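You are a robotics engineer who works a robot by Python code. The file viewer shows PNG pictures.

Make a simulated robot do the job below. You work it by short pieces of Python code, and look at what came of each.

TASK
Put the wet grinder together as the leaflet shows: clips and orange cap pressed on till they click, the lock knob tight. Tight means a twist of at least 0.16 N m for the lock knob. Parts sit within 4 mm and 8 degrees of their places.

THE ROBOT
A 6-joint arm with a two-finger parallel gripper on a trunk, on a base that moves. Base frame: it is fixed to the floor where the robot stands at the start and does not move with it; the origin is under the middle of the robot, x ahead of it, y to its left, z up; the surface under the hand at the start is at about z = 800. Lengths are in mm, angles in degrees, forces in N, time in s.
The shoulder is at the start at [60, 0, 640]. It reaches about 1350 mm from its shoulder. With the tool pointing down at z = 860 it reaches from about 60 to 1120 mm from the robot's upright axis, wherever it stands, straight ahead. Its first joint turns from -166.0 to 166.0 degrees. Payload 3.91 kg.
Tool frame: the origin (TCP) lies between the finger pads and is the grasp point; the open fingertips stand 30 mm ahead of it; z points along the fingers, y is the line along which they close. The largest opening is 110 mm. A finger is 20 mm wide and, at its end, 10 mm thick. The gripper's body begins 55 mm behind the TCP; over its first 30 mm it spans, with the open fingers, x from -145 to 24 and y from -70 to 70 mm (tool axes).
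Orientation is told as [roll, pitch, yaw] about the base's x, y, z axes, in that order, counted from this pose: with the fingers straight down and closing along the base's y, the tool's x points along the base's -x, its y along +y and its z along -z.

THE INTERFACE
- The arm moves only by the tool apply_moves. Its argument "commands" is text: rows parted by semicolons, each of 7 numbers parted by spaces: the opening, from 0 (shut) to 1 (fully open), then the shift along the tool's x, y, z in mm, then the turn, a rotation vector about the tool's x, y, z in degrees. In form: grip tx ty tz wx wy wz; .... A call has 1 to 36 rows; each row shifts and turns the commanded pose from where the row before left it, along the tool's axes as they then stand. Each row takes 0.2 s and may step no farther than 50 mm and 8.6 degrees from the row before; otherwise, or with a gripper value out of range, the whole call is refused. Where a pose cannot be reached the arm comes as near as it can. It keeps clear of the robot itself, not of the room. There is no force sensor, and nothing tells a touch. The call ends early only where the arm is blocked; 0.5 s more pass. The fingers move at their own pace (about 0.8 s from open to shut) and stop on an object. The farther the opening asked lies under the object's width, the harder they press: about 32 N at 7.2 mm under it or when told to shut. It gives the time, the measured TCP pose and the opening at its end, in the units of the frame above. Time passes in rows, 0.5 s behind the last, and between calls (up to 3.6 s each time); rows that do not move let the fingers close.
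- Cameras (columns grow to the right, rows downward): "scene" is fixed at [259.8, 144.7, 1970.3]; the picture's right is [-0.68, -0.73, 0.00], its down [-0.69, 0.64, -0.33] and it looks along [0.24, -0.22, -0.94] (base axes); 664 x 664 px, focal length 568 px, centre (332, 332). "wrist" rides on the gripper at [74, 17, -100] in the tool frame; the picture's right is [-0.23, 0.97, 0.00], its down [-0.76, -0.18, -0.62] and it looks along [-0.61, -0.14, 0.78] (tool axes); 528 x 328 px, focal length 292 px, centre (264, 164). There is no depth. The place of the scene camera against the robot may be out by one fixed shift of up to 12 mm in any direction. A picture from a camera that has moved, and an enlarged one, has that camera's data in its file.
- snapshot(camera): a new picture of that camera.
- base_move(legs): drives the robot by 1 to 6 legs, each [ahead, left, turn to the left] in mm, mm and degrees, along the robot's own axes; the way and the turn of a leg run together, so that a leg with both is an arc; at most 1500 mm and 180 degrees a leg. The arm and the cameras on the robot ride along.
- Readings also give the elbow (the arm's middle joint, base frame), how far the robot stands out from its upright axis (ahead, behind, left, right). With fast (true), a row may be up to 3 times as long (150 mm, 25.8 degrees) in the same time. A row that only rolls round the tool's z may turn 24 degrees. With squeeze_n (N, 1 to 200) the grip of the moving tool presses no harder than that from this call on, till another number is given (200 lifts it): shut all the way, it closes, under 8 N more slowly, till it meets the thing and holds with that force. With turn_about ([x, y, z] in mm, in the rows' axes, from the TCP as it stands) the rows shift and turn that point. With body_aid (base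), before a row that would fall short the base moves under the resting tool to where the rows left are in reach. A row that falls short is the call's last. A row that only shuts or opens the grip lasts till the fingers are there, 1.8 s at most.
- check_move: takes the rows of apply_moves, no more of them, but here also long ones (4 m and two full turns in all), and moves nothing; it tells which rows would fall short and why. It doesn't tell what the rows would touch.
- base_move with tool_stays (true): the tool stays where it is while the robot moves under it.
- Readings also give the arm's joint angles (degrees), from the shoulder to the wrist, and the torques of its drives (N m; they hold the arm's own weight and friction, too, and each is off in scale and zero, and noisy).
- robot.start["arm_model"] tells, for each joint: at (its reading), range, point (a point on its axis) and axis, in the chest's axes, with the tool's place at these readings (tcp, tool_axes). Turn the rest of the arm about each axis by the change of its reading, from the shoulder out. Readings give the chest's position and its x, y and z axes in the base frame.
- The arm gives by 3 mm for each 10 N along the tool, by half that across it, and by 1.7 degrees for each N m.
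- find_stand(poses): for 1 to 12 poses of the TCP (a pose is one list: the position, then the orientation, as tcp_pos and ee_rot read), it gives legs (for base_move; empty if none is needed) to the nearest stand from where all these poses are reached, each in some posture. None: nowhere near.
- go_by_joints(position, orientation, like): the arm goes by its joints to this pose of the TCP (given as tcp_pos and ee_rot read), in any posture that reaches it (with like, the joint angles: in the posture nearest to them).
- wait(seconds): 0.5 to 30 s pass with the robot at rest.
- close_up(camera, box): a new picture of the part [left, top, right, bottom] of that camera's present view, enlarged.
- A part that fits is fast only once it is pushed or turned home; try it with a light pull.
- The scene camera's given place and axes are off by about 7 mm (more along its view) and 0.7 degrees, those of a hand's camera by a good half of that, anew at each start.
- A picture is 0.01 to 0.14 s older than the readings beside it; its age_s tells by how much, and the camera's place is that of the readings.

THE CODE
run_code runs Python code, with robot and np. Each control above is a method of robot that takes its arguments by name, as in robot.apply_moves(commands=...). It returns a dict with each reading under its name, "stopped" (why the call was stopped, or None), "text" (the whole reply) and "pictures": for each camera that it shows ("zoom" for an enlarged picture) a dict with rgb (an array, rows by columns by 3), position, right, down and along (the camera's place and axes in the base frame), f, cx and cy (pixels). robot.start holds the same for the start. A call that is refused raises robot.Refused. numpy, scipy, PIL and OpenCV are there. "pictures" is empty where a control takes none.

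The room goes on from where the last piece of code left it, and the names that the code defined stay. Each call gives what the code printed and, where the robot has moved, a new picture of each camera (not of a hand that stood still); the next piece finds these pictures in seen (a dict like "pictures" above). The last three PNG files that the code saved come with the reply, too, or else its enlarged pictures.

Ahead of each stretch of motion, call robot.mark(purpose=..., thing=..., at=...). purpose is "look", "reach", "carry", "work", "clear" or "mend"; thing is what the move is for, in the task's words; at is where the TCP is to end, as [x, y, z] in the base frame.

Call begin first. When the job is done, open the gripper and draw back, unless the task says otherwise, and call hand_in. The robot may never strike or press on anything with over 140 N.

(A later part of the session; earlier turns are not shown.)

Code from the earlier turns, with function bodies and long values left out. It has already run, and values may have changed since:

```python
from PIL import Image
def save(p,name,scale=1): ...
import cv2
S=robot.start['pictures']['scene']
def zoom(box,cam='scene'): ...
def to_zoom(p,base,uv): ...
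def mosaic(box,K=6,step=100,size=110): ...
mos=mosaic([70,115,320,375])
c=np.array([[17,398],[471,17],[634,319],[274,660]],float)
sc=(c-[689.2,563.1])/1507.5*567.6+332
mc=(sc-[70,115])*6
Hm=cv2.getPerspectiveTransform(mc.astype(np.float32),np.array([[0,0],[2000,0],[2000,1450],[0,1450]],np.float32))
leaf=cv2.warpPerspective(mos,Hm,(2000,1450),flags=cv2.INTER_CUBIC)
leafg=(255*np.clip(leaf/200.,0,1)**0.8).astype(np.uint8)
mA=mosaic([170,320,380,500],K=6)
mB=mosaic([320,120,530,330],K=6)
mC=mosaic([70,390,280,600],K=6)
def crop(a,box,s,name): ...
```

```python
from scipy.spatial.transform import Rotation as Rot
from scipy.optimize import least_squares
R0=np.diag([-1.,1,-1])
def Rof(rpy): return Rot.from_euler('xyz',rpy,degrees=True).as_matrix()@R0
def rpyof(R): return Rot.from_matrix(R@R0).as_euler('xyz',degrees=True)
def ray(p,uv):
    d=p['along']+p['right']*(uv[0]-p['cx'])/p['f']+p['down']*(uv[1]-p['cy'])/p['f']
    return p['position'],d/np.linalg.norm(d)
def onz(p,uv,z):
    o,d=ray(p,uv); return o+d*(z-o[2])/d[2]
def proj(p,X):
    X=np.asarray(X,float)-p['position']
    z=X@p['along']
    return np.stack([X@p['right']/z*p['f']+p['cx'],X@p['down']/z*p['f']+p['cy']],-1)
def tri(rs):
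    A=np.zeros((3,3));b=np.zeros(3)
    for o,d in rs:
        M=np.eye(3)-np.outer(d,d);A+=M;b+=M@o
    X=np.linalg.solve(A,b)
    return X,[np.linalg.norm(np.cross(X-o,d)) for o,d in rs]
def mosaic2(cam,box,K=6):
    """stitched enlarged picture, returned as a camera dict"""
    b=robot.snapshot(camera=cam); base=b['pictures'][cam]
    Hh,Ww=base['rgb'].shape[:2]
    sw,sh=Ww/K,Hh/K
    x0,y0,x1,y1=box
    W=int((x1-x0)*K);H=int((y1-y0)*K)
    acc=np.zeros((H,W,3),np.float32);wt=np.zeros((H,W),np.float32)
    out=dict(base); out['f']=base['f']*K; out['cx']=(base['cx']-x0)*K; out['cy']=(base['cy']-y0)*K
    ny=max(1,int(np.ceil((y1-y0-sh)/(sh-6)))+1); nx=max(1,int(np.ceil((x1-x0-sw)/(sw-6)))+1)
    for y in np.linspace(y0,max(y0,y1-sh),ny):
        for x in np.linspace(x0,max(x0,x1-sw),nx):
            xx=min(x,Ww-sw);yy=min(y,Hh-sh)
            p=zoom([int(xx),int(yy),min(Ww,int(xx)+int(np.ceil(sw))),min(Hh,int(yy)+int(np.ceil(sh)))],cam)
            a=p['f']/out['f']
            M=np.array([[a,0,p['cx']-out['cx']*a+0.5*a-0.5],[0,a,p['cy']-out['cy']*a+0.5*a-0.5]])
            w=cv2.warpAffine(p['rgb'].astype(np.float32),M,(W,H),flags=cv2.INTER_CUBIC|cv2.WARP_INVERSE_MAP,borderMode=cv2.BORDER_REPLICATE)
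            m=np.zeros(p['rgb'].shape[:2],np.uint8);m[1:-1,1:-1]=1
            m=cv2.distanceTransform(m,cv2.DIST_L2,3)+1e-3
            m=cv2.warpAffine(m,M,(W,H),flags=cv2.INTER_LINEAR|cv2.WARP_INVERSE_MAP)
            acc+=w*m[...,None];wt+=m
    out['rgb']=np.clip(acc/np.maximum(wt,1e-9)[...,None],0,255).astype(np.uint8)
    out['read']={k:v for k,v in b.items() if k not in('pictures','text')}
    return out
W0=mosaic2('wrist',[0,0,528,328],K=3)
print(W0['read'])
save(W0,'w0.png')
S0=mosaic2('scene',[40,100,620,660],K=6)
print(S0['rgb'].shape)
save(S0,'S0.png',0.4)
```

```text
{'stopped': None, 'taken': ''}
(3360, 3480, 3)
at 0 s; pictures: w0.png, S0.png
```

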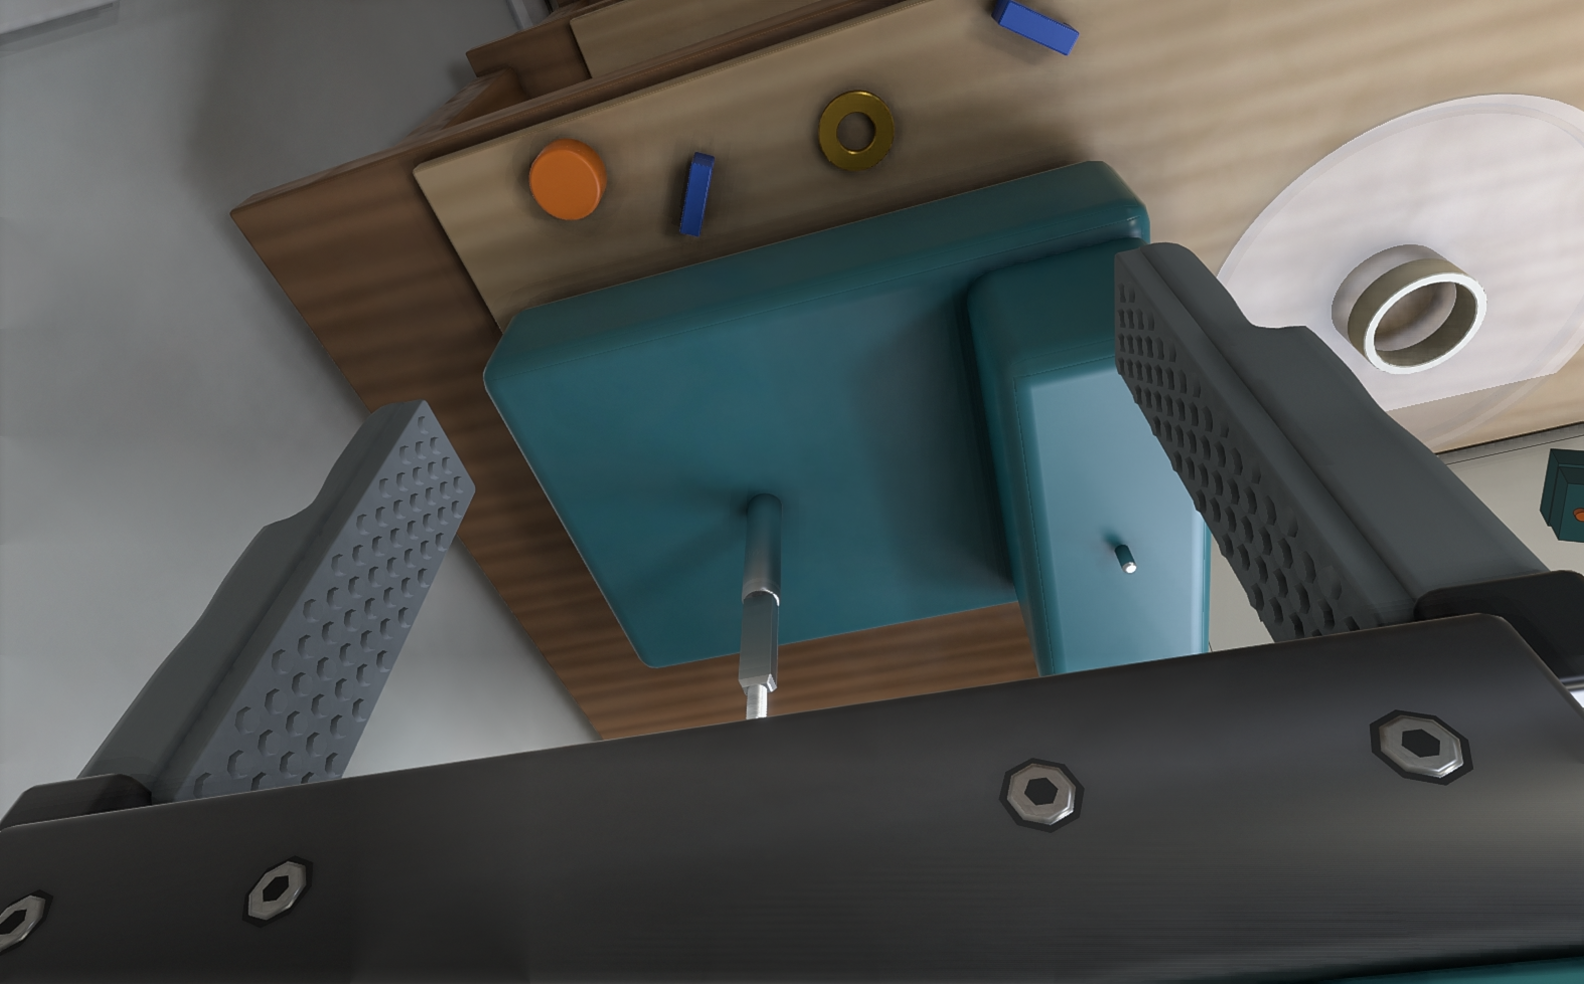

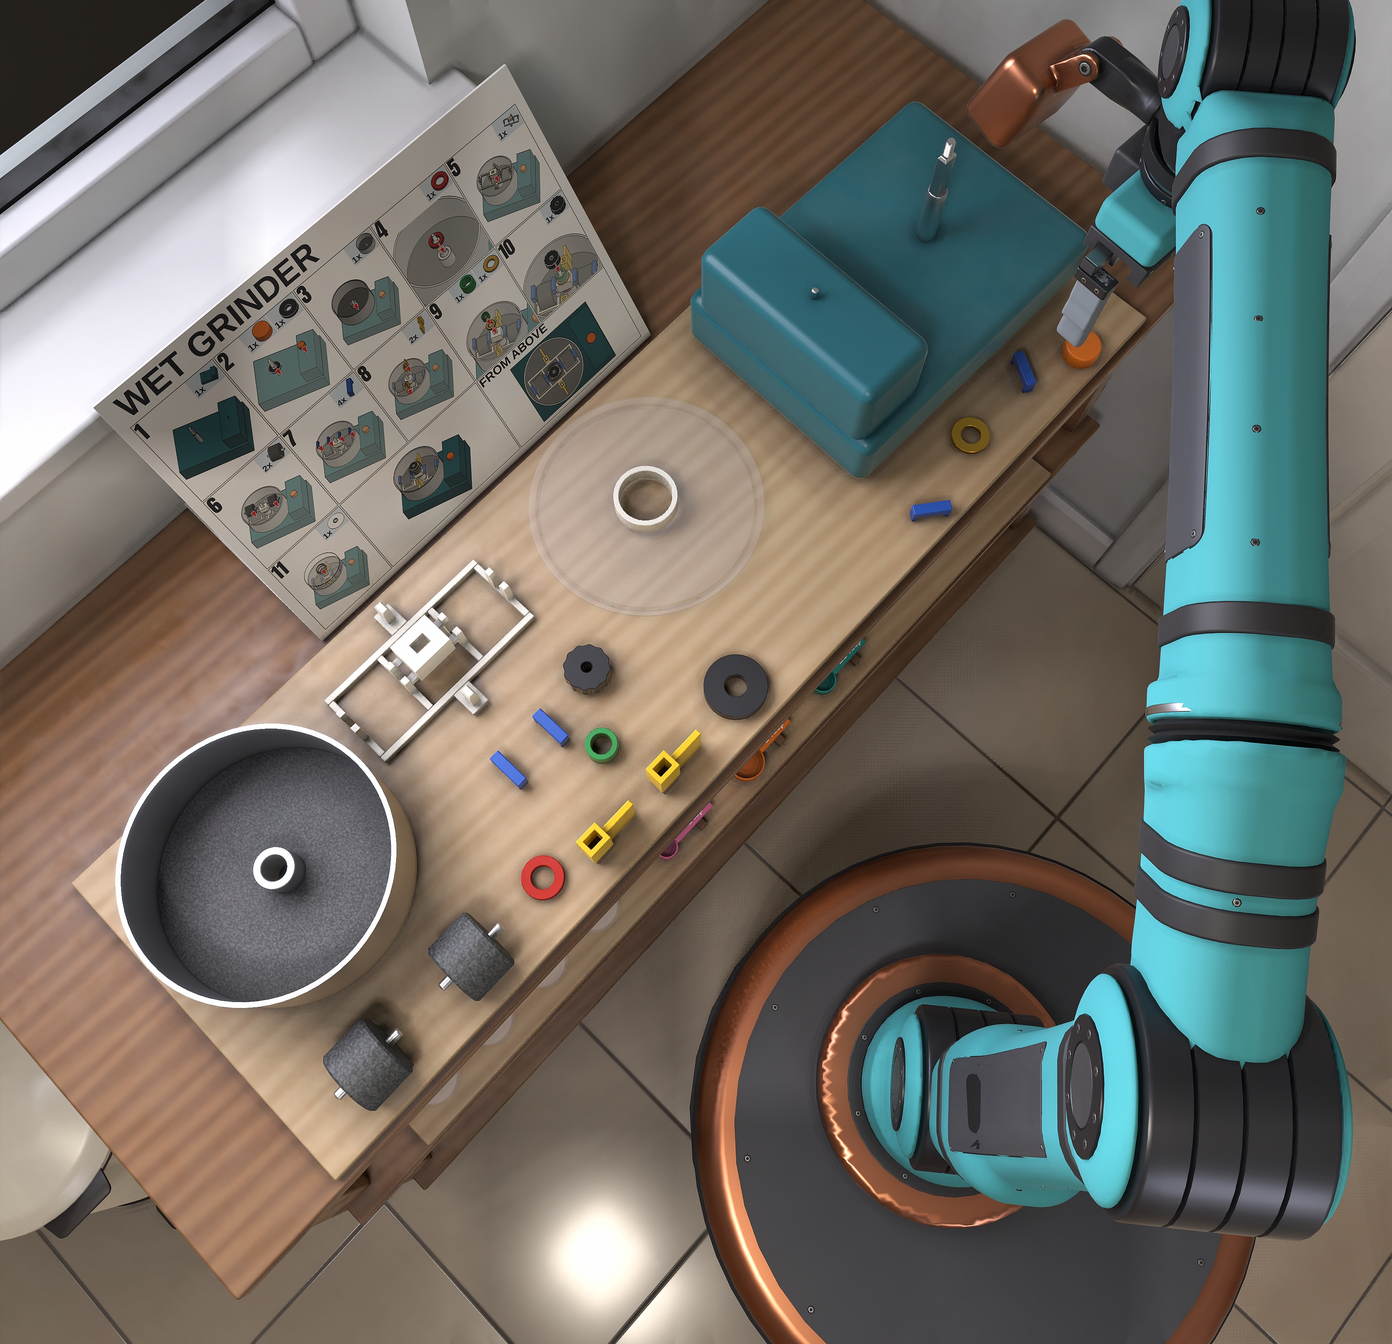

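```python
np.set_printoptions(precision=1,suppress=True,linewidth=160)
def fromB(uv): return np.array(uv)+ (np.array([320,120])-[40,100])*6
def fromA(uv): return np.array(uv)+ (np.array([170,320])-[40,100])*6
def fromC(uv): return np.array(uv)+ (np.array([70,390])-[40,100])*6
prs={'brass':(fromB((747,966)),(856,130)),'cap':(fromB((1029,745)),(565,180)),'pin':(fromB((358,605)),(1130,568)),
'shaftbase':(fromB((634,466)),(764,508)),'lidtop':(np.array((645,496))/0.4,(1425,322)),'corner':(fromB((1186,677)),(414,168)),
'clipA':(fromB((885,800)),(696,195)),'clipB':(fromB((648,1147)),(1038,30)),'shoulder':(fromB((665,360)),(761,604)),'sq':(fromB((688,272)),(757,686))}
for k,(a,b) in prs.items():
    X,e=tri([ray(S0,a),ray(W0,b)]); print(k,X,np.array(e))
for nm,uv in dict(c1=(1186,677)).items(): print(onz(S0,fromB(uv),800))
print(onz(S0,fromC((3,470)),800),onz(S0,fromC((660,1208)),800))
```

```text
brass [ 477.4 -393.4  820.2] [4.4 4.4]
cap [ 465.9 -532.8  830.6] [4.3 4.3]
pin [ 619.7 -315.3  992.7] [4.3 4.3]
shaftbase [ 624.3 -470.2  906.4] [5.3 5.3]
lidtop [ 628.3 -126.2  845.6] [4.9 4.9]
corner [ 447.  -606.1  818.2] [4.6 4.6]
clipA [ 485.5 -473.   836.1] [3.9 3.9]
clipB [ 450.6 -309.9  831.6] [4.6 4.6]
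shoulder [ 622.  -468.5  976.6] [5.5 5.5]
sq [ 622.8 -469.4 1022.7] [4.5 4.5]
[ 445.7 -615.2  800. ]
[703.6 451.9 800. ] [374.  428.9 800. ]
at 0 s; pictures: none, as the robot has not moved
```

```python
def ortho(p,z,xr,yr,s=2.0,grid=50,name=None):
    # image: right = -y, down = -x  (as the robot looks at it)
    ys=np.arange(yr[1],yr[0],-1/s); xs=np.arange(xr[1],xr[0],-1/s)
    X,Y=np.meshgrid(xs,ys,indexing='ij')
    uv=proj(p,np.stack([X,Y,np.full_like(X,z)],-1))-0.5
    im=cv2.remap(np.ascontiguousarray(p['rgb']),uv[...,0].astype(np.float32),uv[...,1].astype(np.float32),cv2.INTER_CUBIC)
    if grid:
        ov=im.copy()
        for x in np.arange(np.ceil(xr[0]/grid)*grid,xr[1],grid):
            r=int(round((xr[1]-x)*s)); cv2.line(ov,(0,r),(im.shape[1],r),(0,255,0),1)
        for y in np.arange(np.ceil(yr[0]/grid)*grid,yr[1],grid):
            c=int(round((yr[1]-y)*s)); cv2.line(ov,(c,0),(c,im.shape[0]),(0,255,0),1)
        im=cv2.addWeighted(im,0.7,ov,0.3,0)
        for x in np.arange(np.ceil(xr[0]/grid)*grid,xr[1],grid):
            r=int(round((xr[1]-x)*s)); cv2.putText(im,'%g'%x,(2,r-2),0,0.45,(255,255,0),1)
        for y in np.arange(np.ceil(yr[0]/grid)*grid,yr[1],grid):
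            c=int(round((yr[1]-y)*s)); cv2.putText(im,'%g'%y,(c+2,12),0,0.45,(255,255,0),1)
    if name: Image.fromarray(im).save(name)
    return im
ortho(S0,815,(340,860),(-680,480),1.6,name='o.png')
# the robot's hand in the scene picture
for q in [(425.9,-413.3,1153.1),(425.9,-413.3+55,1123.1),(425.9+145,-413.3,1153.1+85),(425.9+145,-413.3,1153.1+55),(353.4,-395.3,1252.5)]:
    print(q,proj(S,q))
Hn=mosaic2('scene',[430,70,620,270],K=6); save(Hn,'hand.png')
```

```text
(425.9, -413.3, 1153.1) [512.  208.6]
(425.9, -358.3, 1123.1) [484.9 237.5]
(570.9, -413.3, 1238.1) [458.4 120.5]
(570.9, -413.3, 1208.1) [454.5 133.1]
(353.4, -395.3, 1252.5) [562.1 211.3]
at 0 s; pictures: o.png, hand.png
```

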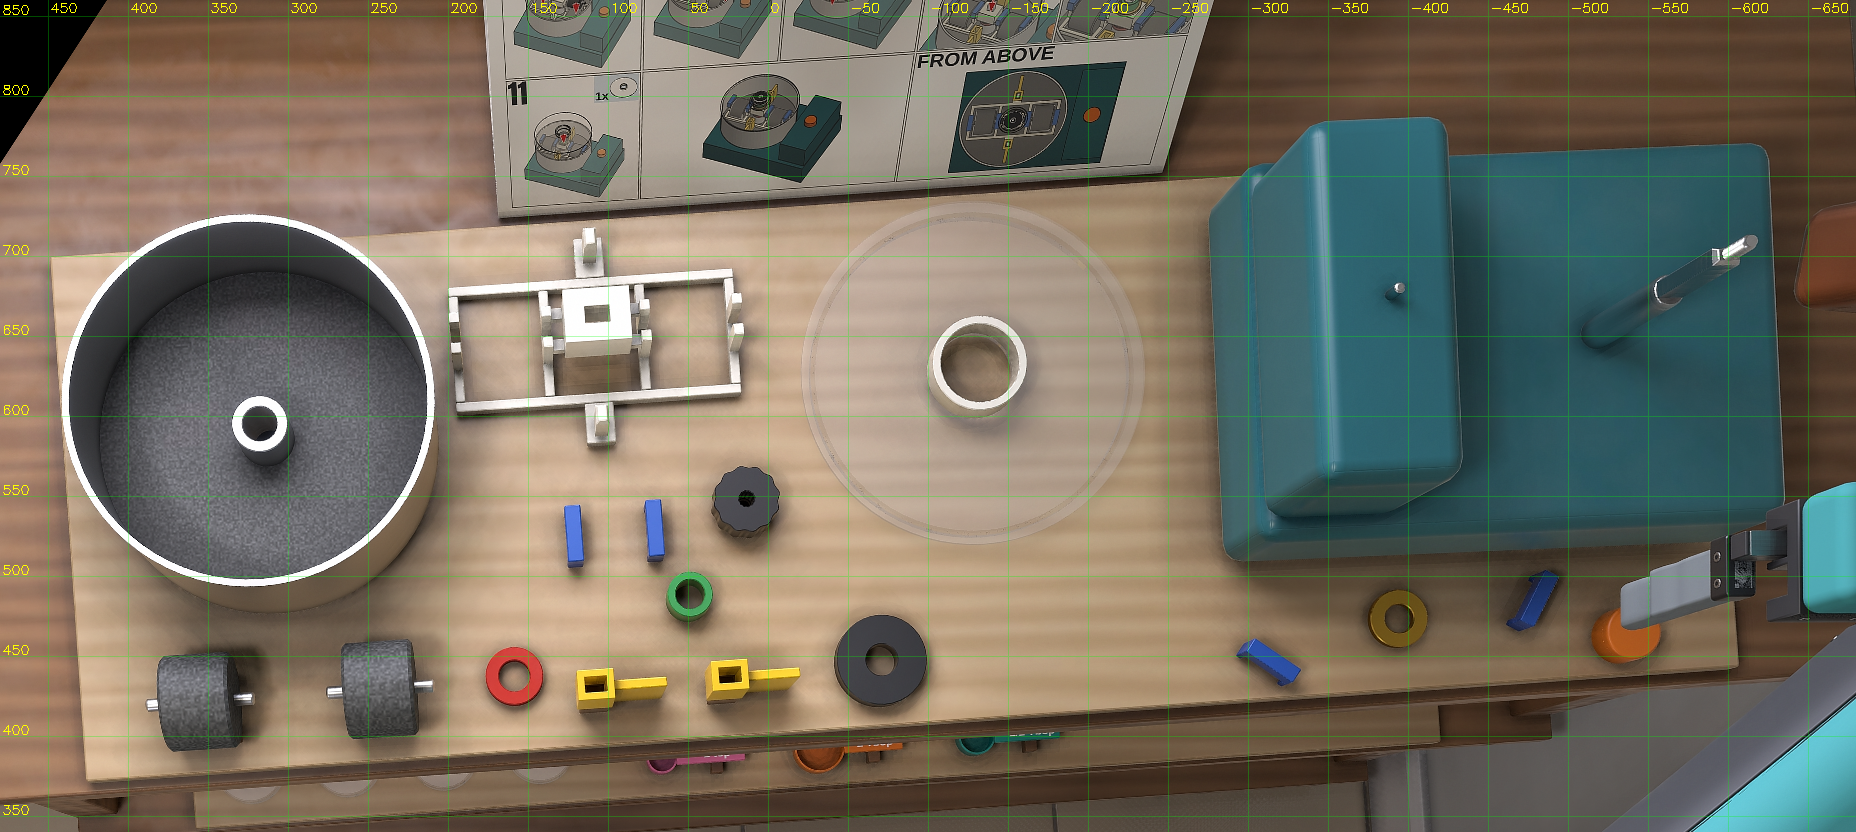

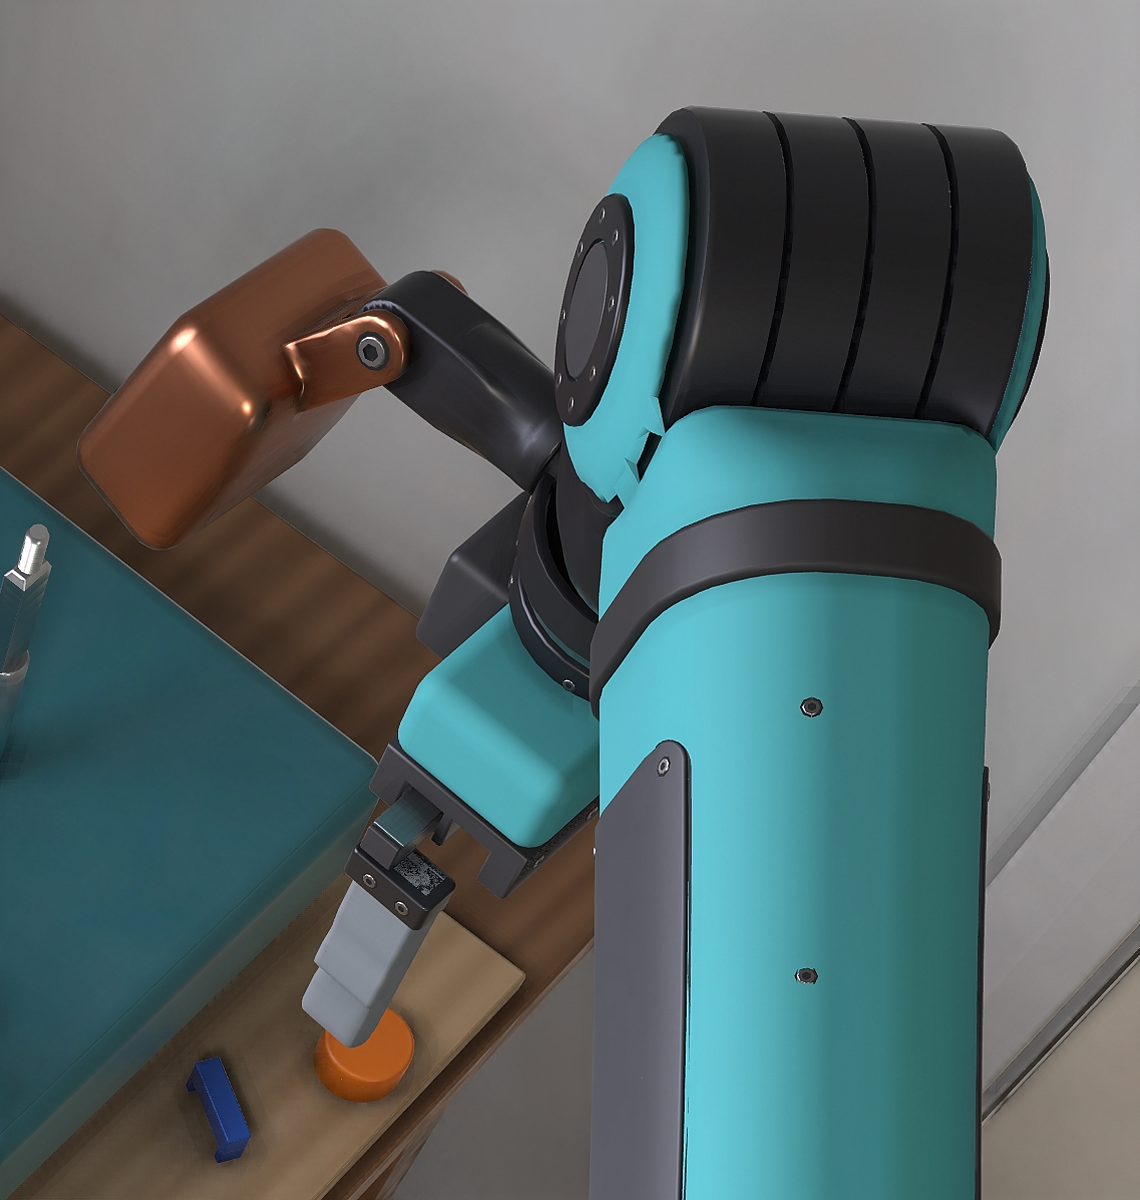

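```python
W0h=mosaic2('wrist',[0,0,528,328],K=6)
def enh(a,g=1.0,gam=0.7): return (255*np.clip(a/255.*g,0,1)**gam).astype(np.uint8)
def view(p,box,s,name,g=1.0,gam=1.0,marks=None,tick=50):
    a=enh(p['rgb'],g,gam)
    x0,y0,x1,y1=[int(v) for v in box]
    M=np.array([[1/s,0,x0+0.5/s-0.5],[0,1/s,y0+0.5/s-0.5]])
    im=cv2.warpAffine(a,M,(int((x1-x0)*s),int((y1-y0)*s)),flags=cv2.INTER_CUBIC|cv2.WARP_INVERSE_MAP)
    if tick:
        for x in range((x0//tick+1)*tick,x1,tick):
            c=int((x-x0)*s); cv2.line(im,(c,0),(c,8),(255,255,0),1); cv2.putText(im,str(x),(c-14,20),0,0.38,(255,255,0),1)
        for y in range((y0//tick+1)*tick,y1,tick):
            c=int((y-y0)*s); cv2.line(im,(0,c),(8,c),(255,255,0),1); cv2.putText(im,str(y),(10,c+4),0,0.38,(255,255,0),1)
    if marks is not None:
        for m in np.asarray(marks).reshape(-1,2):
            cv2.circle(im,(int(((m[0]-x0)*s-0.5)*16),int(((m[1]-y0)*s-0.5)*16)),20,(255,0,255),-1,cv2.LINE_AA,4)
    if name: Image.fromarray(im).save(name)
    return im
tp=np.array(robot.start['tcp_pos']);Rt=Rof(robot.start['ee_rot'])
pts=[tp+Rt@np.array([x,y,z]) for x in(-10,10) for y in (-55,55) for z in (30,20,10,0,-10,-20,-30)]
mk=proj(W0h,pts)
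view(W0h,(300,750,1000,1650),1.5,'fl.png',1.5,0.9,mk)
view(W0h,(2180,440,2880,1340),1.5,'fr.png',2.0,0.9,mk)
print(robot.start['tcp_pos'],robot.start['ee_rot'])
Rc=np.stack([W0['right'],W0['down'],W0['along']],1)
np.set_printoptions(precision=4)
print(Rt.T@Rc, Rt.T@(W0['position']-tp))
```

```text
[425.9, -413.3, 1153.1] [-0.1, 0.0, 0.0]
[[-0.2258 -0.7618 -0.6073]
 [ 0.9742 -0.1768 -0.1403]
 [-0.0005 -0.6233  0.782 ]] [ 72.5     17.8265 -99.4313]
at 0 s; pictures: fl.png, fr.png
```

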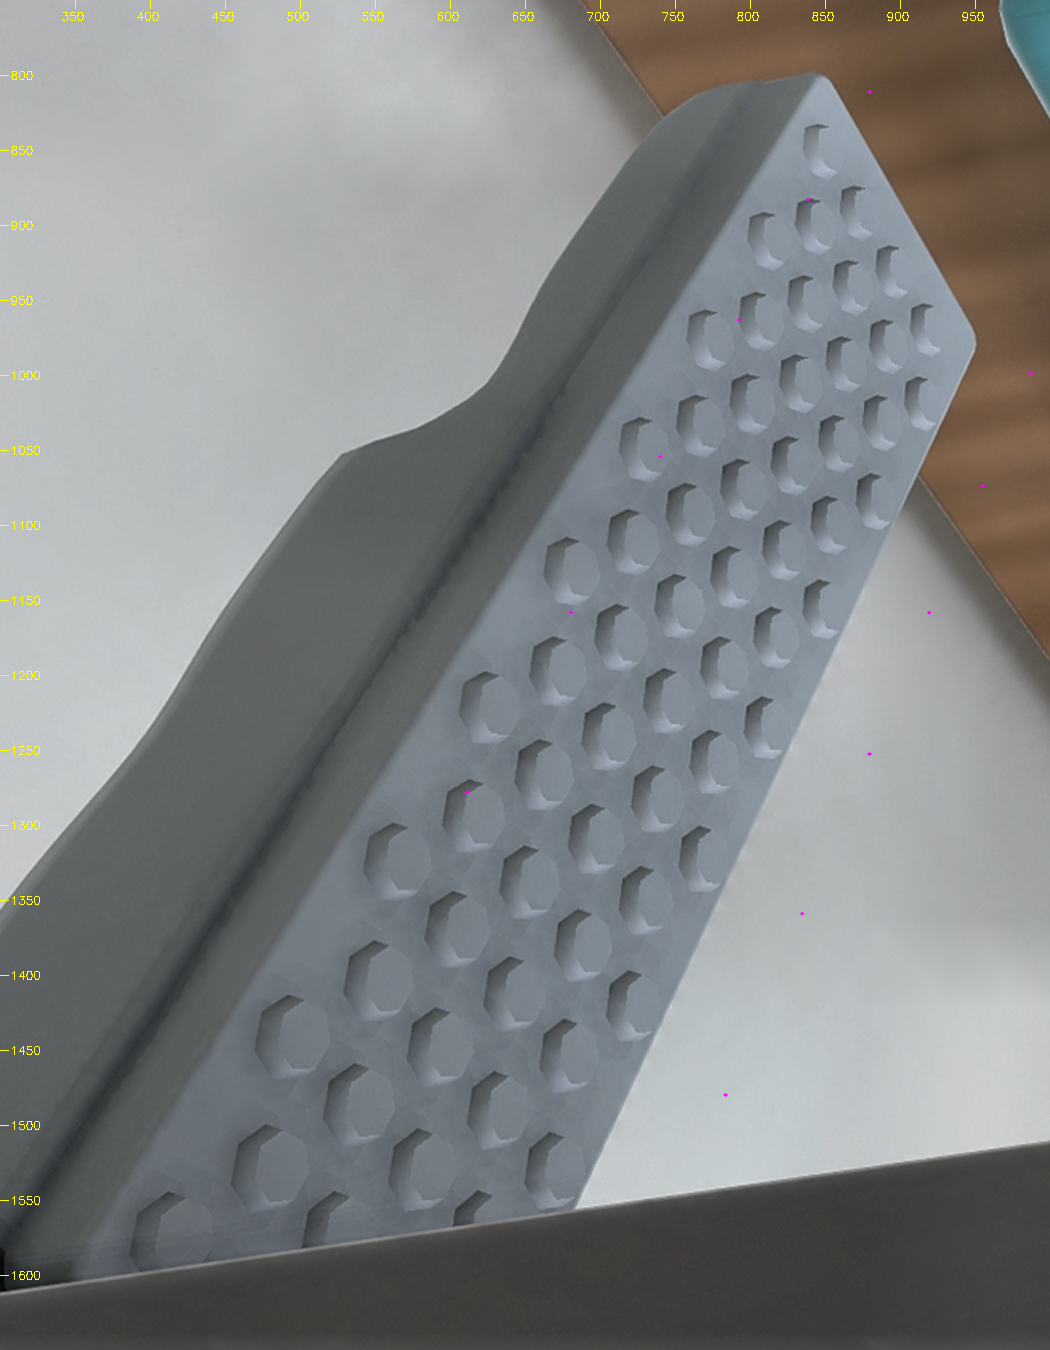

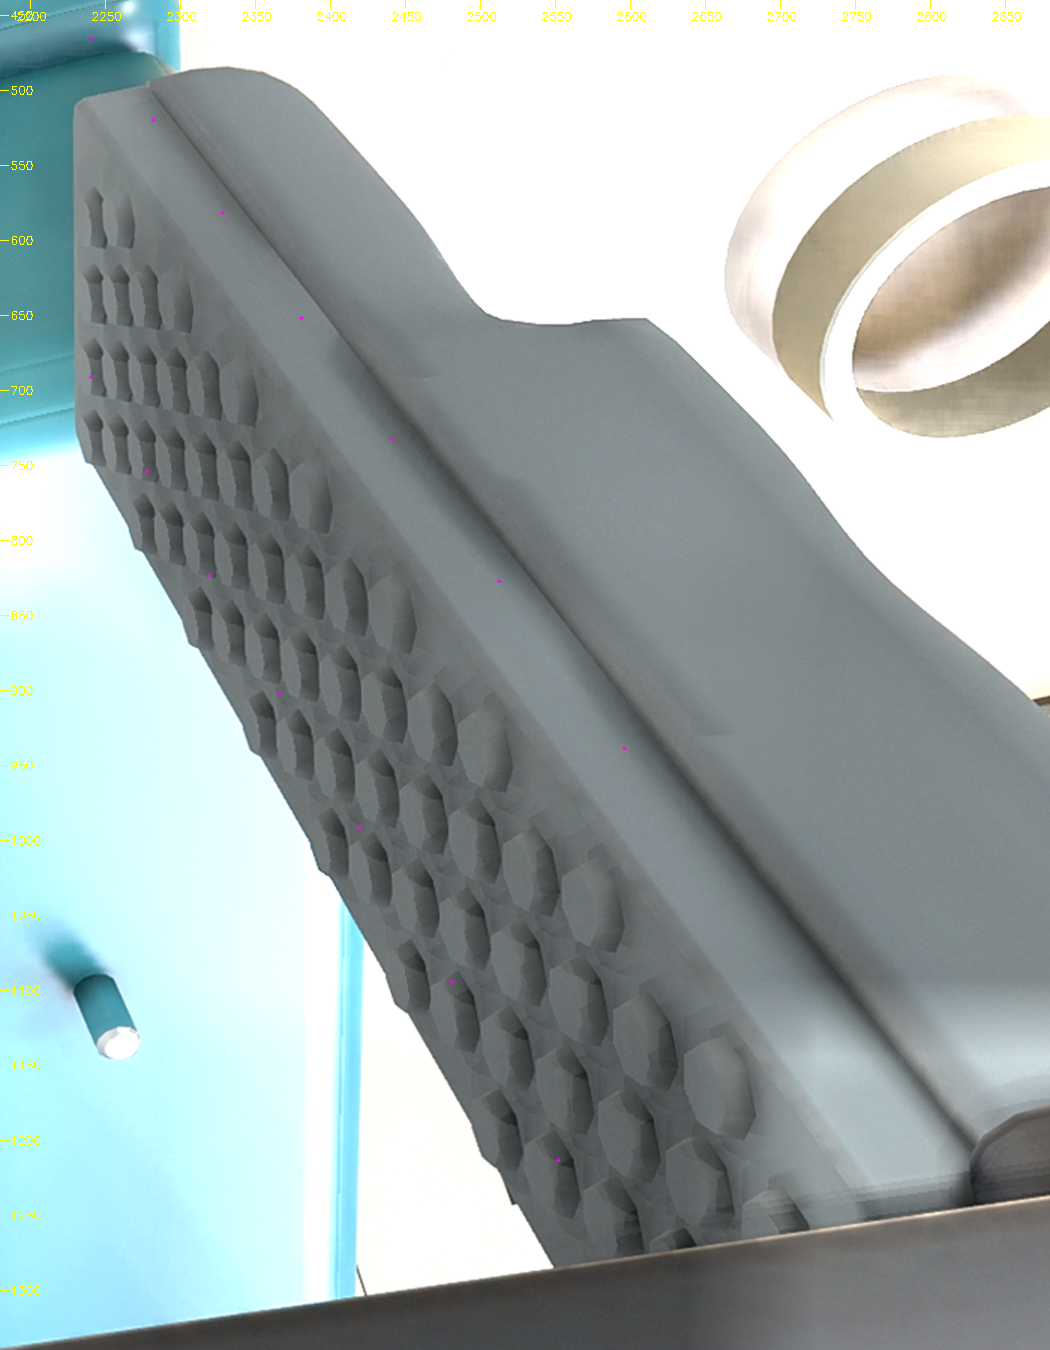

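```python
np.set_printoptions(precision=2)
Rct=Rt.T@Rc; pct=Rt.T@(W0['position']-tp)
def camtool(pc,Rc_,p): 
    q=dict(p);q['position']=np.array(pc);q['right'],q['down'],q['along']=Rc_[:,0],Rc_[:,1],Rc_[:,2];return q
obs=np.array([(847,795),(953,977),(2228,503),(2229,735)])
def f(v):
    hw=v[3]
    P=np.array([(hw,-55.2,30),(-hw,-55.2,30),(hw,55.6,30),(-hw,55.6,30)])
    return (proj(camtool(v[:3],Rct,W0h),P)-obs).ravel()
r=least_squares(f,[72,17,-99,10]);print(r.x,r.fun)
# heights along the shaft from the scene picture, as a function of the assumed foot height
def height_at(p,uv,xy):
    o,d=ray(p,uv); t=((xy[0]-o[0])*d[0]+(xy[1]-o[1])*d[1])/(d[0]**2+d[1]**2); X=o+t*d
    return X[2],np.hypot(*(X[:2]-xy[:2]))
for zb in (880,890,900):
    B=onz(S0,fromB((634,467)),zb)
    print(zb,B,[np.array(height_at(S0,fromB(u),B)) for u in[(665,360),(688,272),(697,233)]])
for zb in (800,808,815):
    c=onz(S0,fromB((468,1068)),zb); print(c,height_at(S0,fromB((480,985)),c))
view(S0,(2230,300,2450,640),4,'sh.png',1.3,0.9,tick=20)
view(W0h,(1380,940,1680,1460),2.6,'shw.png',1.3,0.9,tick=20)
```

```text
[ 71.84  21.36 -92.46   9.93] [-0.58 -1.01  0.65  1.31  0.17  1.07 -0.21 -1.37]
880 [ 629.36 -479.87  880.  ] [array([948.03,   0.28]), array([998.67,   0.32]), array([1019.69,    0.95])]
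890 [ 625.97 -474.14  890.  ] [array([957.41,   0.27]), array([1007.58,    0.32]), array([1028.41,    0.94])]
900 [ 622.58 -468.41  900.  ] [array([966.79,   0.27]), array([1016.49,    0.32]), array([1037.13,    0.93])]
[ 518.54 -295.04  800.  ] (np.float64(872.9862808047183), np.float64(3.911904921628392))
[ 516.77 -292.03  808.  ] (np.float64(880.4873572411552), np.float64(3.8851637105090724))
[ 515.22 -289.4   815.  ] (np.float64(887.0507991230377), np.float64(3.861765150779631))
at 0 s; pictures: sh.png, shw.png
```

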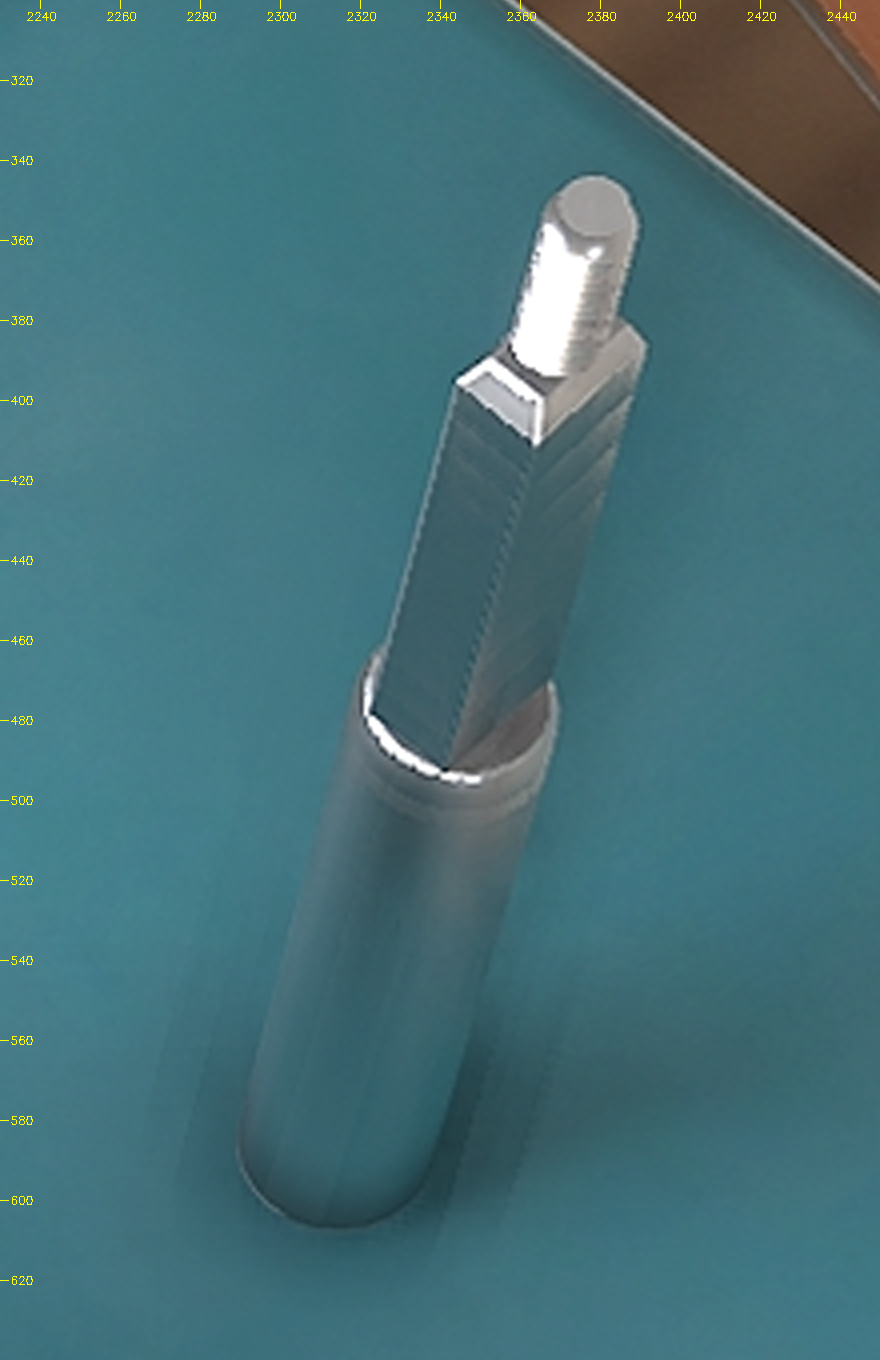

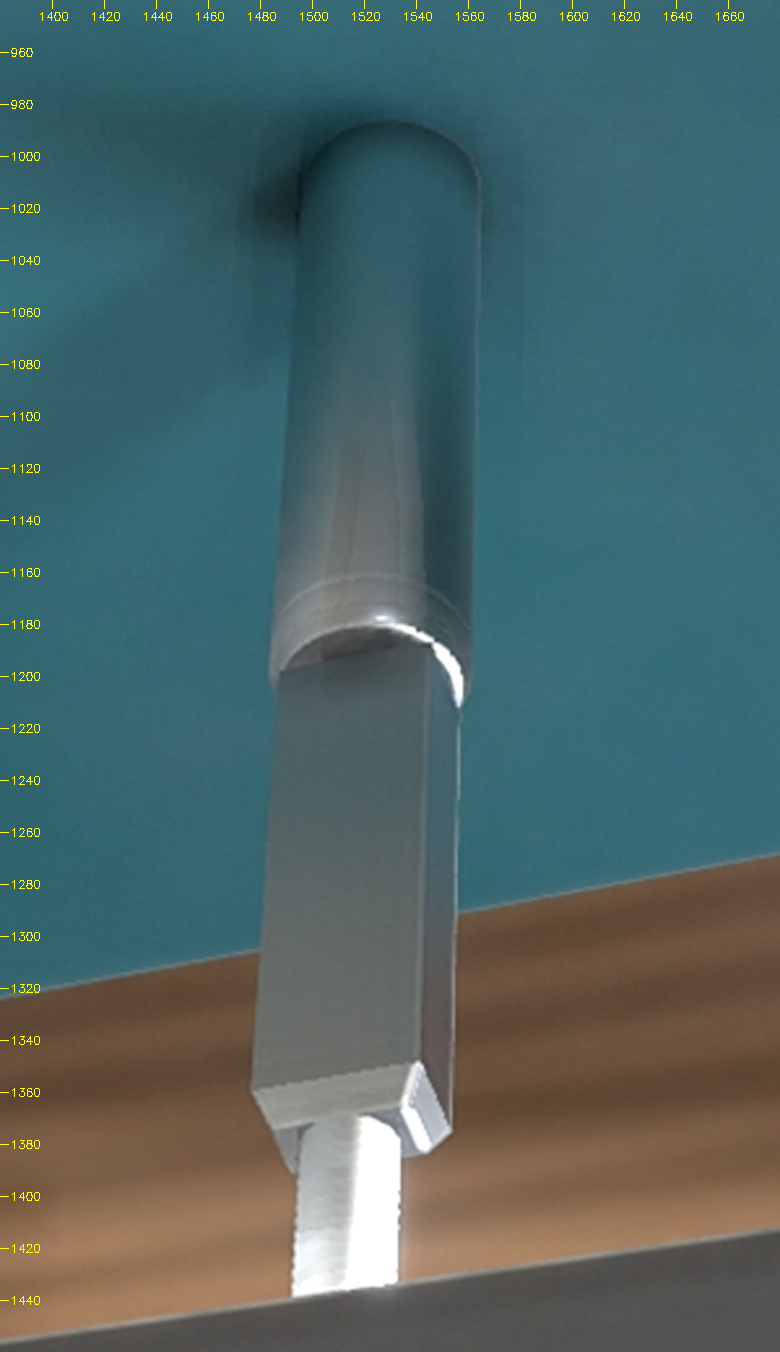

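```python
def onplane(p,uv,ax,val):
    o,d=ray(p,uv); return o+d*(val-o[ax])/d[ax]
# scene offset from the left finger tip (outer face y=+65, tip z=30)
print('finger tip outer',onplane(Hn,(335,1030),1,-413.3+65)-tp, onplane(Hn,(303,1003),1,-413.3+65)-tp, onplane(Hn,(362,1046),1,-413.3+65)-tp)
for hw in (25,35,45,55,65):
    print(hw,[onplane(Hn,u,1,-413.3+hw)-tp for u in[(175,325),(250,410),(160,552),(75,450)]],'far',onplane(Hn,(327,225),1,-413.3-hw)-tp)
# wall / table corner
print(onz(S,(378,85),800),onz(S,(470,165),800),onz(S,(240,200),800))
print('table corner from wrist',onz(W0,(232,213),800),onz(W0,(605,740),800))
print('leaflet', [onz(S,u,800) for u in[(169,366),(311,239)]])
```

```text
finger tip outer [ -8.09  65.   -20.86] [  3.66  65.   -21.31] [-17.01  65.   -17.84]
25 [array([127.92,  25.  , 112.37]), array([100.24,  25.  , 105.53]), array([111.41,  25.  ,  35.92]), array([145.78,  25.  ,  46.21])] far [122.3  -25.   113.59]
35 [array([122.4 ,  35.  , 125.59]), array([ 95.25,  35.  , 118.88]), array([106.2 ,  35.  ,  50.58]), array([139.93,  35.  ,  60.67])] far [127.25 -35.   101.52]
45 [array([116.89,  45.  , 138.81]), array([ 90.25,  45.  , 132.23]), array([101.  ,  45.  ,  65.24]), array([134.08,  45.  ,  75.14])] far [132.2  -45.    89.45]
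55 [array([111.37,  55.  , 152.04]), array([ 85.25,  55.  , 145.58]), array([95.79, 55.  , 79.9 ]), array([128.23,  55.  ,  89.6 ])] far [137.14 -55.    77.38]
65 [array([105.85,  65.  , 165.26]), array([ 80.25,  65.  , 158.93]), array([90.58, 65.  , 94.55]), array([122.37,  65.  , 104.07])] far [142.09 -65.    65.31]
[ 973.62 -676.62  800.  ] [ 647.55 -671.2   800.  ] [ 951.88 -197.47  800.  ]
table corner from wrist [ 455.17 -722.57  800.  ] [ 932.88 -694.03  800.  ]
leaflet [array([739.65, 175.83, 800.  ]), array([ 760.03, -251.6 ,  800.  ])]
at 0 s; pictures: none, as the robot has not moved
```

```python
from scipy.spatial.transform import Slerp
class St: pass
st=St(); st.p=np.array(robot.start['tcp_pos'],float); st.R=Rof([0,0,0]); st.g=1.0; st.last=robot.start; st.log=[]
def W(p=None,yaw=None,g=None,v=45,R=None,r=25):
    if R is None and yaw is not None: R=Rof([0,0,yaw])
    return dict(p=None if p is None else np.array(p,float),R=R,g=g,v=v,r=r)
def plan(wps,acc=14.,wmax=8.2,v0=None):
    P=[st.p.copy()];Rs=[st.R.copy()];G=[st.g];V=[];RR=[0]
    for w in wps:
        P.append(P[-1] if w['p'] is None else w['p']);Rs.append(Rs[-1] if w['R'] is None else w['R']);G.append(G[-1] if w['g'] is None else w['g']/110.);V.append(w['v']);RR.append(w['r'])
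    n=len(wps); rv=[Rot.from_matrix(Rs[i].T@Rs[i+1]).as_rotvec() for i in range(n)]
    L=[max(np.linalg.norm(P[i+1]-P[i]),np.degrees(np.linalg.norm(rv[i]))/wmax*45,1e-3) for i in range(n)]
    cs=np.r_[0,np.cumsum(L)]; s=np.linspace(0,cs[-1],max(200,int(cs[-1]*4)))
    def at(s_,arr): 
        arr=np.asarray(arr); return np.stack([np.interp(s_,cs,arr[:,k]) for k in range(arr.shape[1])],1)
    pos=at(s,P)
    for i in range(1,n):   # round the corners
        d=min(RR[i],0.5*L[i-1],0.5*L[i])
        if d<=0: continue
        m=np.abs(s-cs[i])<d; t=((s[m]-cs[i]+d)/(2*d))[:,None]
        a,b=at(np.array([cs[i]-d,cs[i]+d]),P)
        pos[m]=(1-t)**2*a+2*t*(1-t)*P[i]+t**2*b
    seg=np.clip(np.searchsorted(cs,s,side='right')-1,0,n-1)
    v=np.array(V,float)[seg]; ds=s[1]-s[0]
    v[0]=min(v[0],3);v[-1]=min(v[-1],2)
    for i in range(1,len(s)): v[i]=min(v[i],np.sqrt(v[i-1]**2+2*acc*ds))
    for i in range(len(s)-2,-1,-1): v[i]=min(v[i],np.sqrt(v[i+1]**2+2*acc*0.8*ds))
    t=np.r_[0,np.cumsum(2*ds/(v[1:]+v[:-1]))]; N=max(1,int(np.ceil(t[-1])))
    sk=np.interp(np.linspace(0,t[-1],N+1)[1:],t,s); out=[]
    for q in sk:
        i=min(n-1,np.searchsorted(cs,q,side='right')-1); u=min(1,(q-cs[i])/L[i])
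        out.append((np.array([np.interp(q,s,pos[:,k]) for k in range(3)]),Rs[i]@Rot.from_rotvec(rv[i]*u).as_matrix(),G[i]+(G[i+1]-G[i])*u))
    return out
def rows(poses,p=None,R=None):
    p=st.p if p is None else p;R=st.R if R is None else R;o=[]
    for q,Q,g in poses:
        t=R.T@(q-p);w=Rot.from_matrix(R.T@Q).as_rotvec(degrees=True)
        o.append('%.4f %.3f %.3f %.3f %.4f %.4f %.4f'%(min(1,max(0,g)),*t,*w));p,R=q,Q
    return o
def rep(r):
    st.last=r
    print('t',r['time_s'],'tcp',r['tcp_pos'],r['ee_rot'],'w',r['gripper_width'],'| cmd',st.p,rpyof(st.R),'| d',np.array(r['tcp_pos'])-st.p,'| stopped',r['stopped'])
    print('   q',r['joint angles'],'tq',r['joint torques'])
    st.log.append((st.p.copy(),st.R.copy(),{k:v for k,v in r.items() if k not in('pictures','text')}))
def run(poses,**kw):
    for i in range(0,len(poses),36):
        ch=poses[i:i+36]
        r=robot.apply_moves(commands='; '.join(rows(ch)),**kw)
        st.p,st.R,st.g=ch[-1][0].copy(),ch[-1][1].copy(),ch[-1][2]
        rep(r)
        if r['stopped']: print(r['text']); raise RuntimeError('stopped')
    return r
def go(*wps,acc=14.,**kw): return run(plan(list(wps),acc=acc),**kw)
def chk(*wps):
    ps=plan(list(wps)); k=max(1,int(np.ceil(len(ps)/35))); ps2=ps[::-1][::k][::-1]
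    print(len(ps),'rows;',robot.check_move(commands='; '.join(rows(ps2)))['text'])
def grip(mm,**kw): return run([(st.p.copy(),st.R.copy(),mm/110.)],**kw)
shots={}
def shot(name,K=6,box=(0,0,528,328)):
    p=mosaic2('wrist',list(box),K); p['cmd']=(st.p.copy(),st.R.copy()); p['tcp']=np.array(st.last['tcp_pos']); p['rot']=np.array(st.last['ee_rot']); p['w']=st.last['gripper_width']; p['q']=st.last['joint angles']
    Rt_=Rof(p['rot']); print('cam in tool',Rt_.T@(p['position']-p['tcp']),'in cmd',st.R.T@(p['position']-st.p))
    shots[name]=p; return p
W0h.update(cmd=(st.p.copy(),st.R.copy()),tcp=tp,rot=np.array(robot.start['ee_rot']),w=109.9,q=robot.start['joint angles']); shots['w0']=W0h
wps=[W((463,-533,915),-20,g=56)]
chk(*wps)
robot.mark(purpose='reach',thing='orange cap',at=[466,-533,845])
r=go(*wps)
p=shot('cap1'); save(p,'a.png',0.5)
```

```text
10 rows; every row is in reach
t 3.8 tcp [462.5, -533.2, 916.5] [0.1, -0.1, -19.8] w 56.6 | cmd [ 463. -533.  915.] [  0.   0. -20.] | d [-0.5 -0.2  1.5] | stopped None
   q [53.1, 7.6, 0.0, 97.5, 0.2, 74.8, -33.3] tq [1.17, -32.83, 2.01, -18.01, 0.25, -0.23, -0.38]
cam in tool [  74.23   17.92 -100.4 ] in cmd [  74.87   17.12 -101.8 ]
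at 4 s; pictures: scene, wrist, a.png
```

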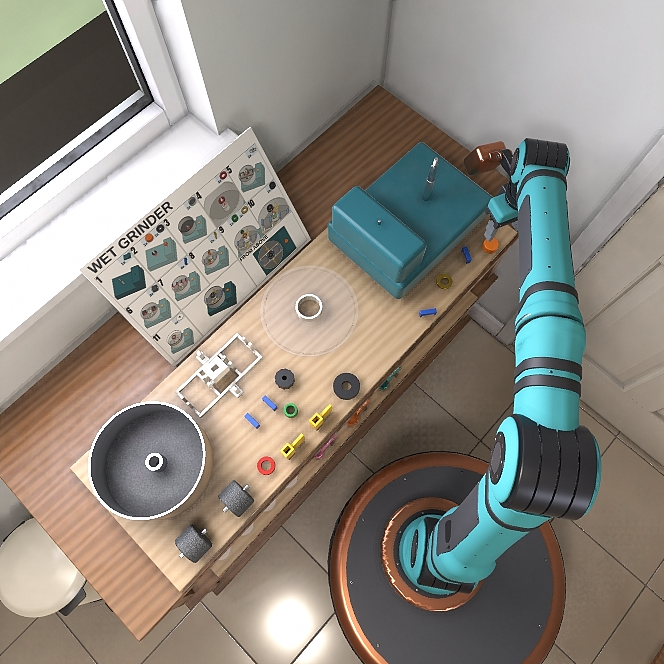

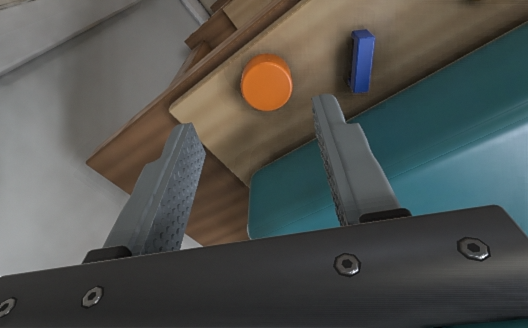

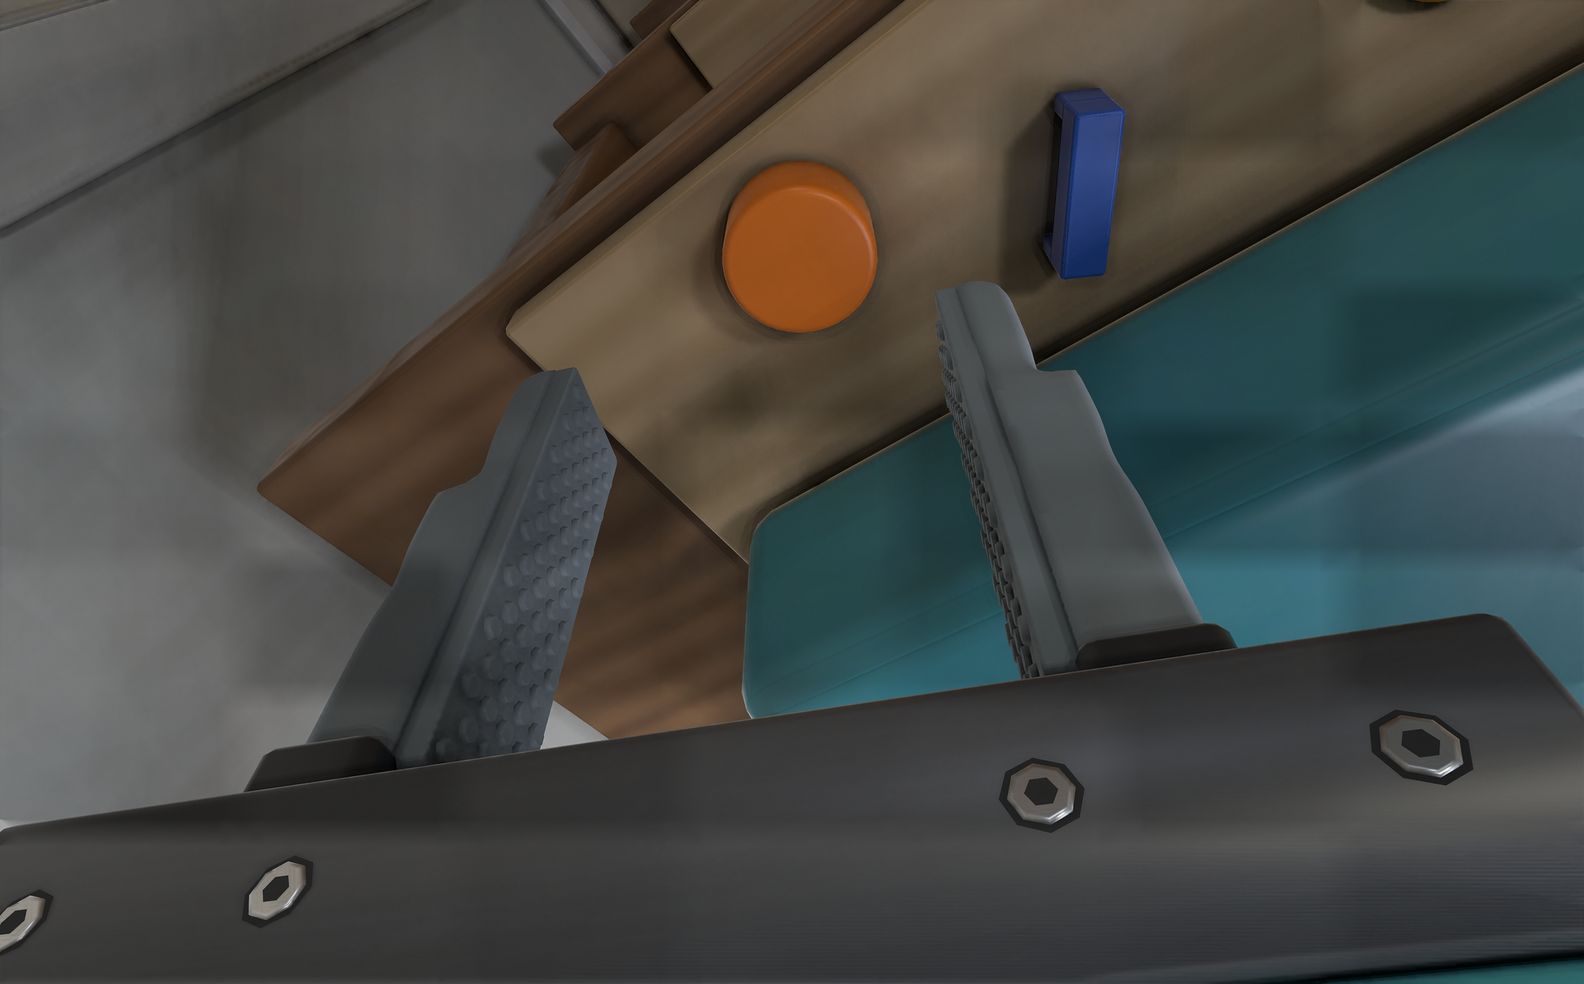

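```python
def tile(ims,name,cols=3):
    h=max(i.shape[0] for i in ims);w=max(i.shape[1] for i in ims);rowsn=(len(ims)+cols-1)//cols
    o=np.zeros((h*rowsn,w*cols,3),np.uint8)
    for k,i in enumerate(ims): o[(k//cols)*h:(k//cols)*h+i.shape[0],(k%cols)*w:(k%cols)*w+i.shape[1]]=i
    Image.fromarray(o).save(name)
def vc(p,c,half,size=600,g=1.5,gam=0.85,marks=None):
    t=10 if half<=60 else 20 if half<=130 else 50
    x0,y0=int(c[0]-half),int(c[1]-half)
    print('crop origin',(x0,y0),'scale',size/(2*half))
    return view(p,(x0,y0,x0+2*half,y0+2*half),size/(2*half),None,g,gam,marks,t)
c1=shots['cap1']
tile([vc(c1,(2170,370),200,g=2),vc(W0h,(1394,390),100,g=2),vc(S0,fromB((880,808)),60,g=2),
      vc(c1,(1600,500),200),vc(W0h,(1135,360),100),vc(S0,fromB((1025,752)),60)],'a.png')
tile([vc(c1,(1040,660),75),vc(W0h,(850,340),50),vc(S0,fromB((1170,677)),30),
      vc(c1,(1170,830),150),vc(c1,(1900,690),150),vc(W0h,(2075,70),100)],'b.png')
```

```text
crop origin (1970, 170) scale 1.5
crop origin (1294, 290) scale 3.0
crop origin (2500, 868) scale 5.0
crop origin (1400, 300) scale 1.5
crop origin (1035, 260) scale 3.0
crop origin (2645, 812) scale 5.0
crop origin (965, 585) scale 4.0
crop origin (800, 290) scale 6.0
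crop origin (2820, 767) scale 10.0
crop origin (1020, 680) scale 2.0
crop origin (1750, 540) scale 2.0
crop origin (1975, -30) scale 3.0
at 4 s; pictures: a.png, b.png
```

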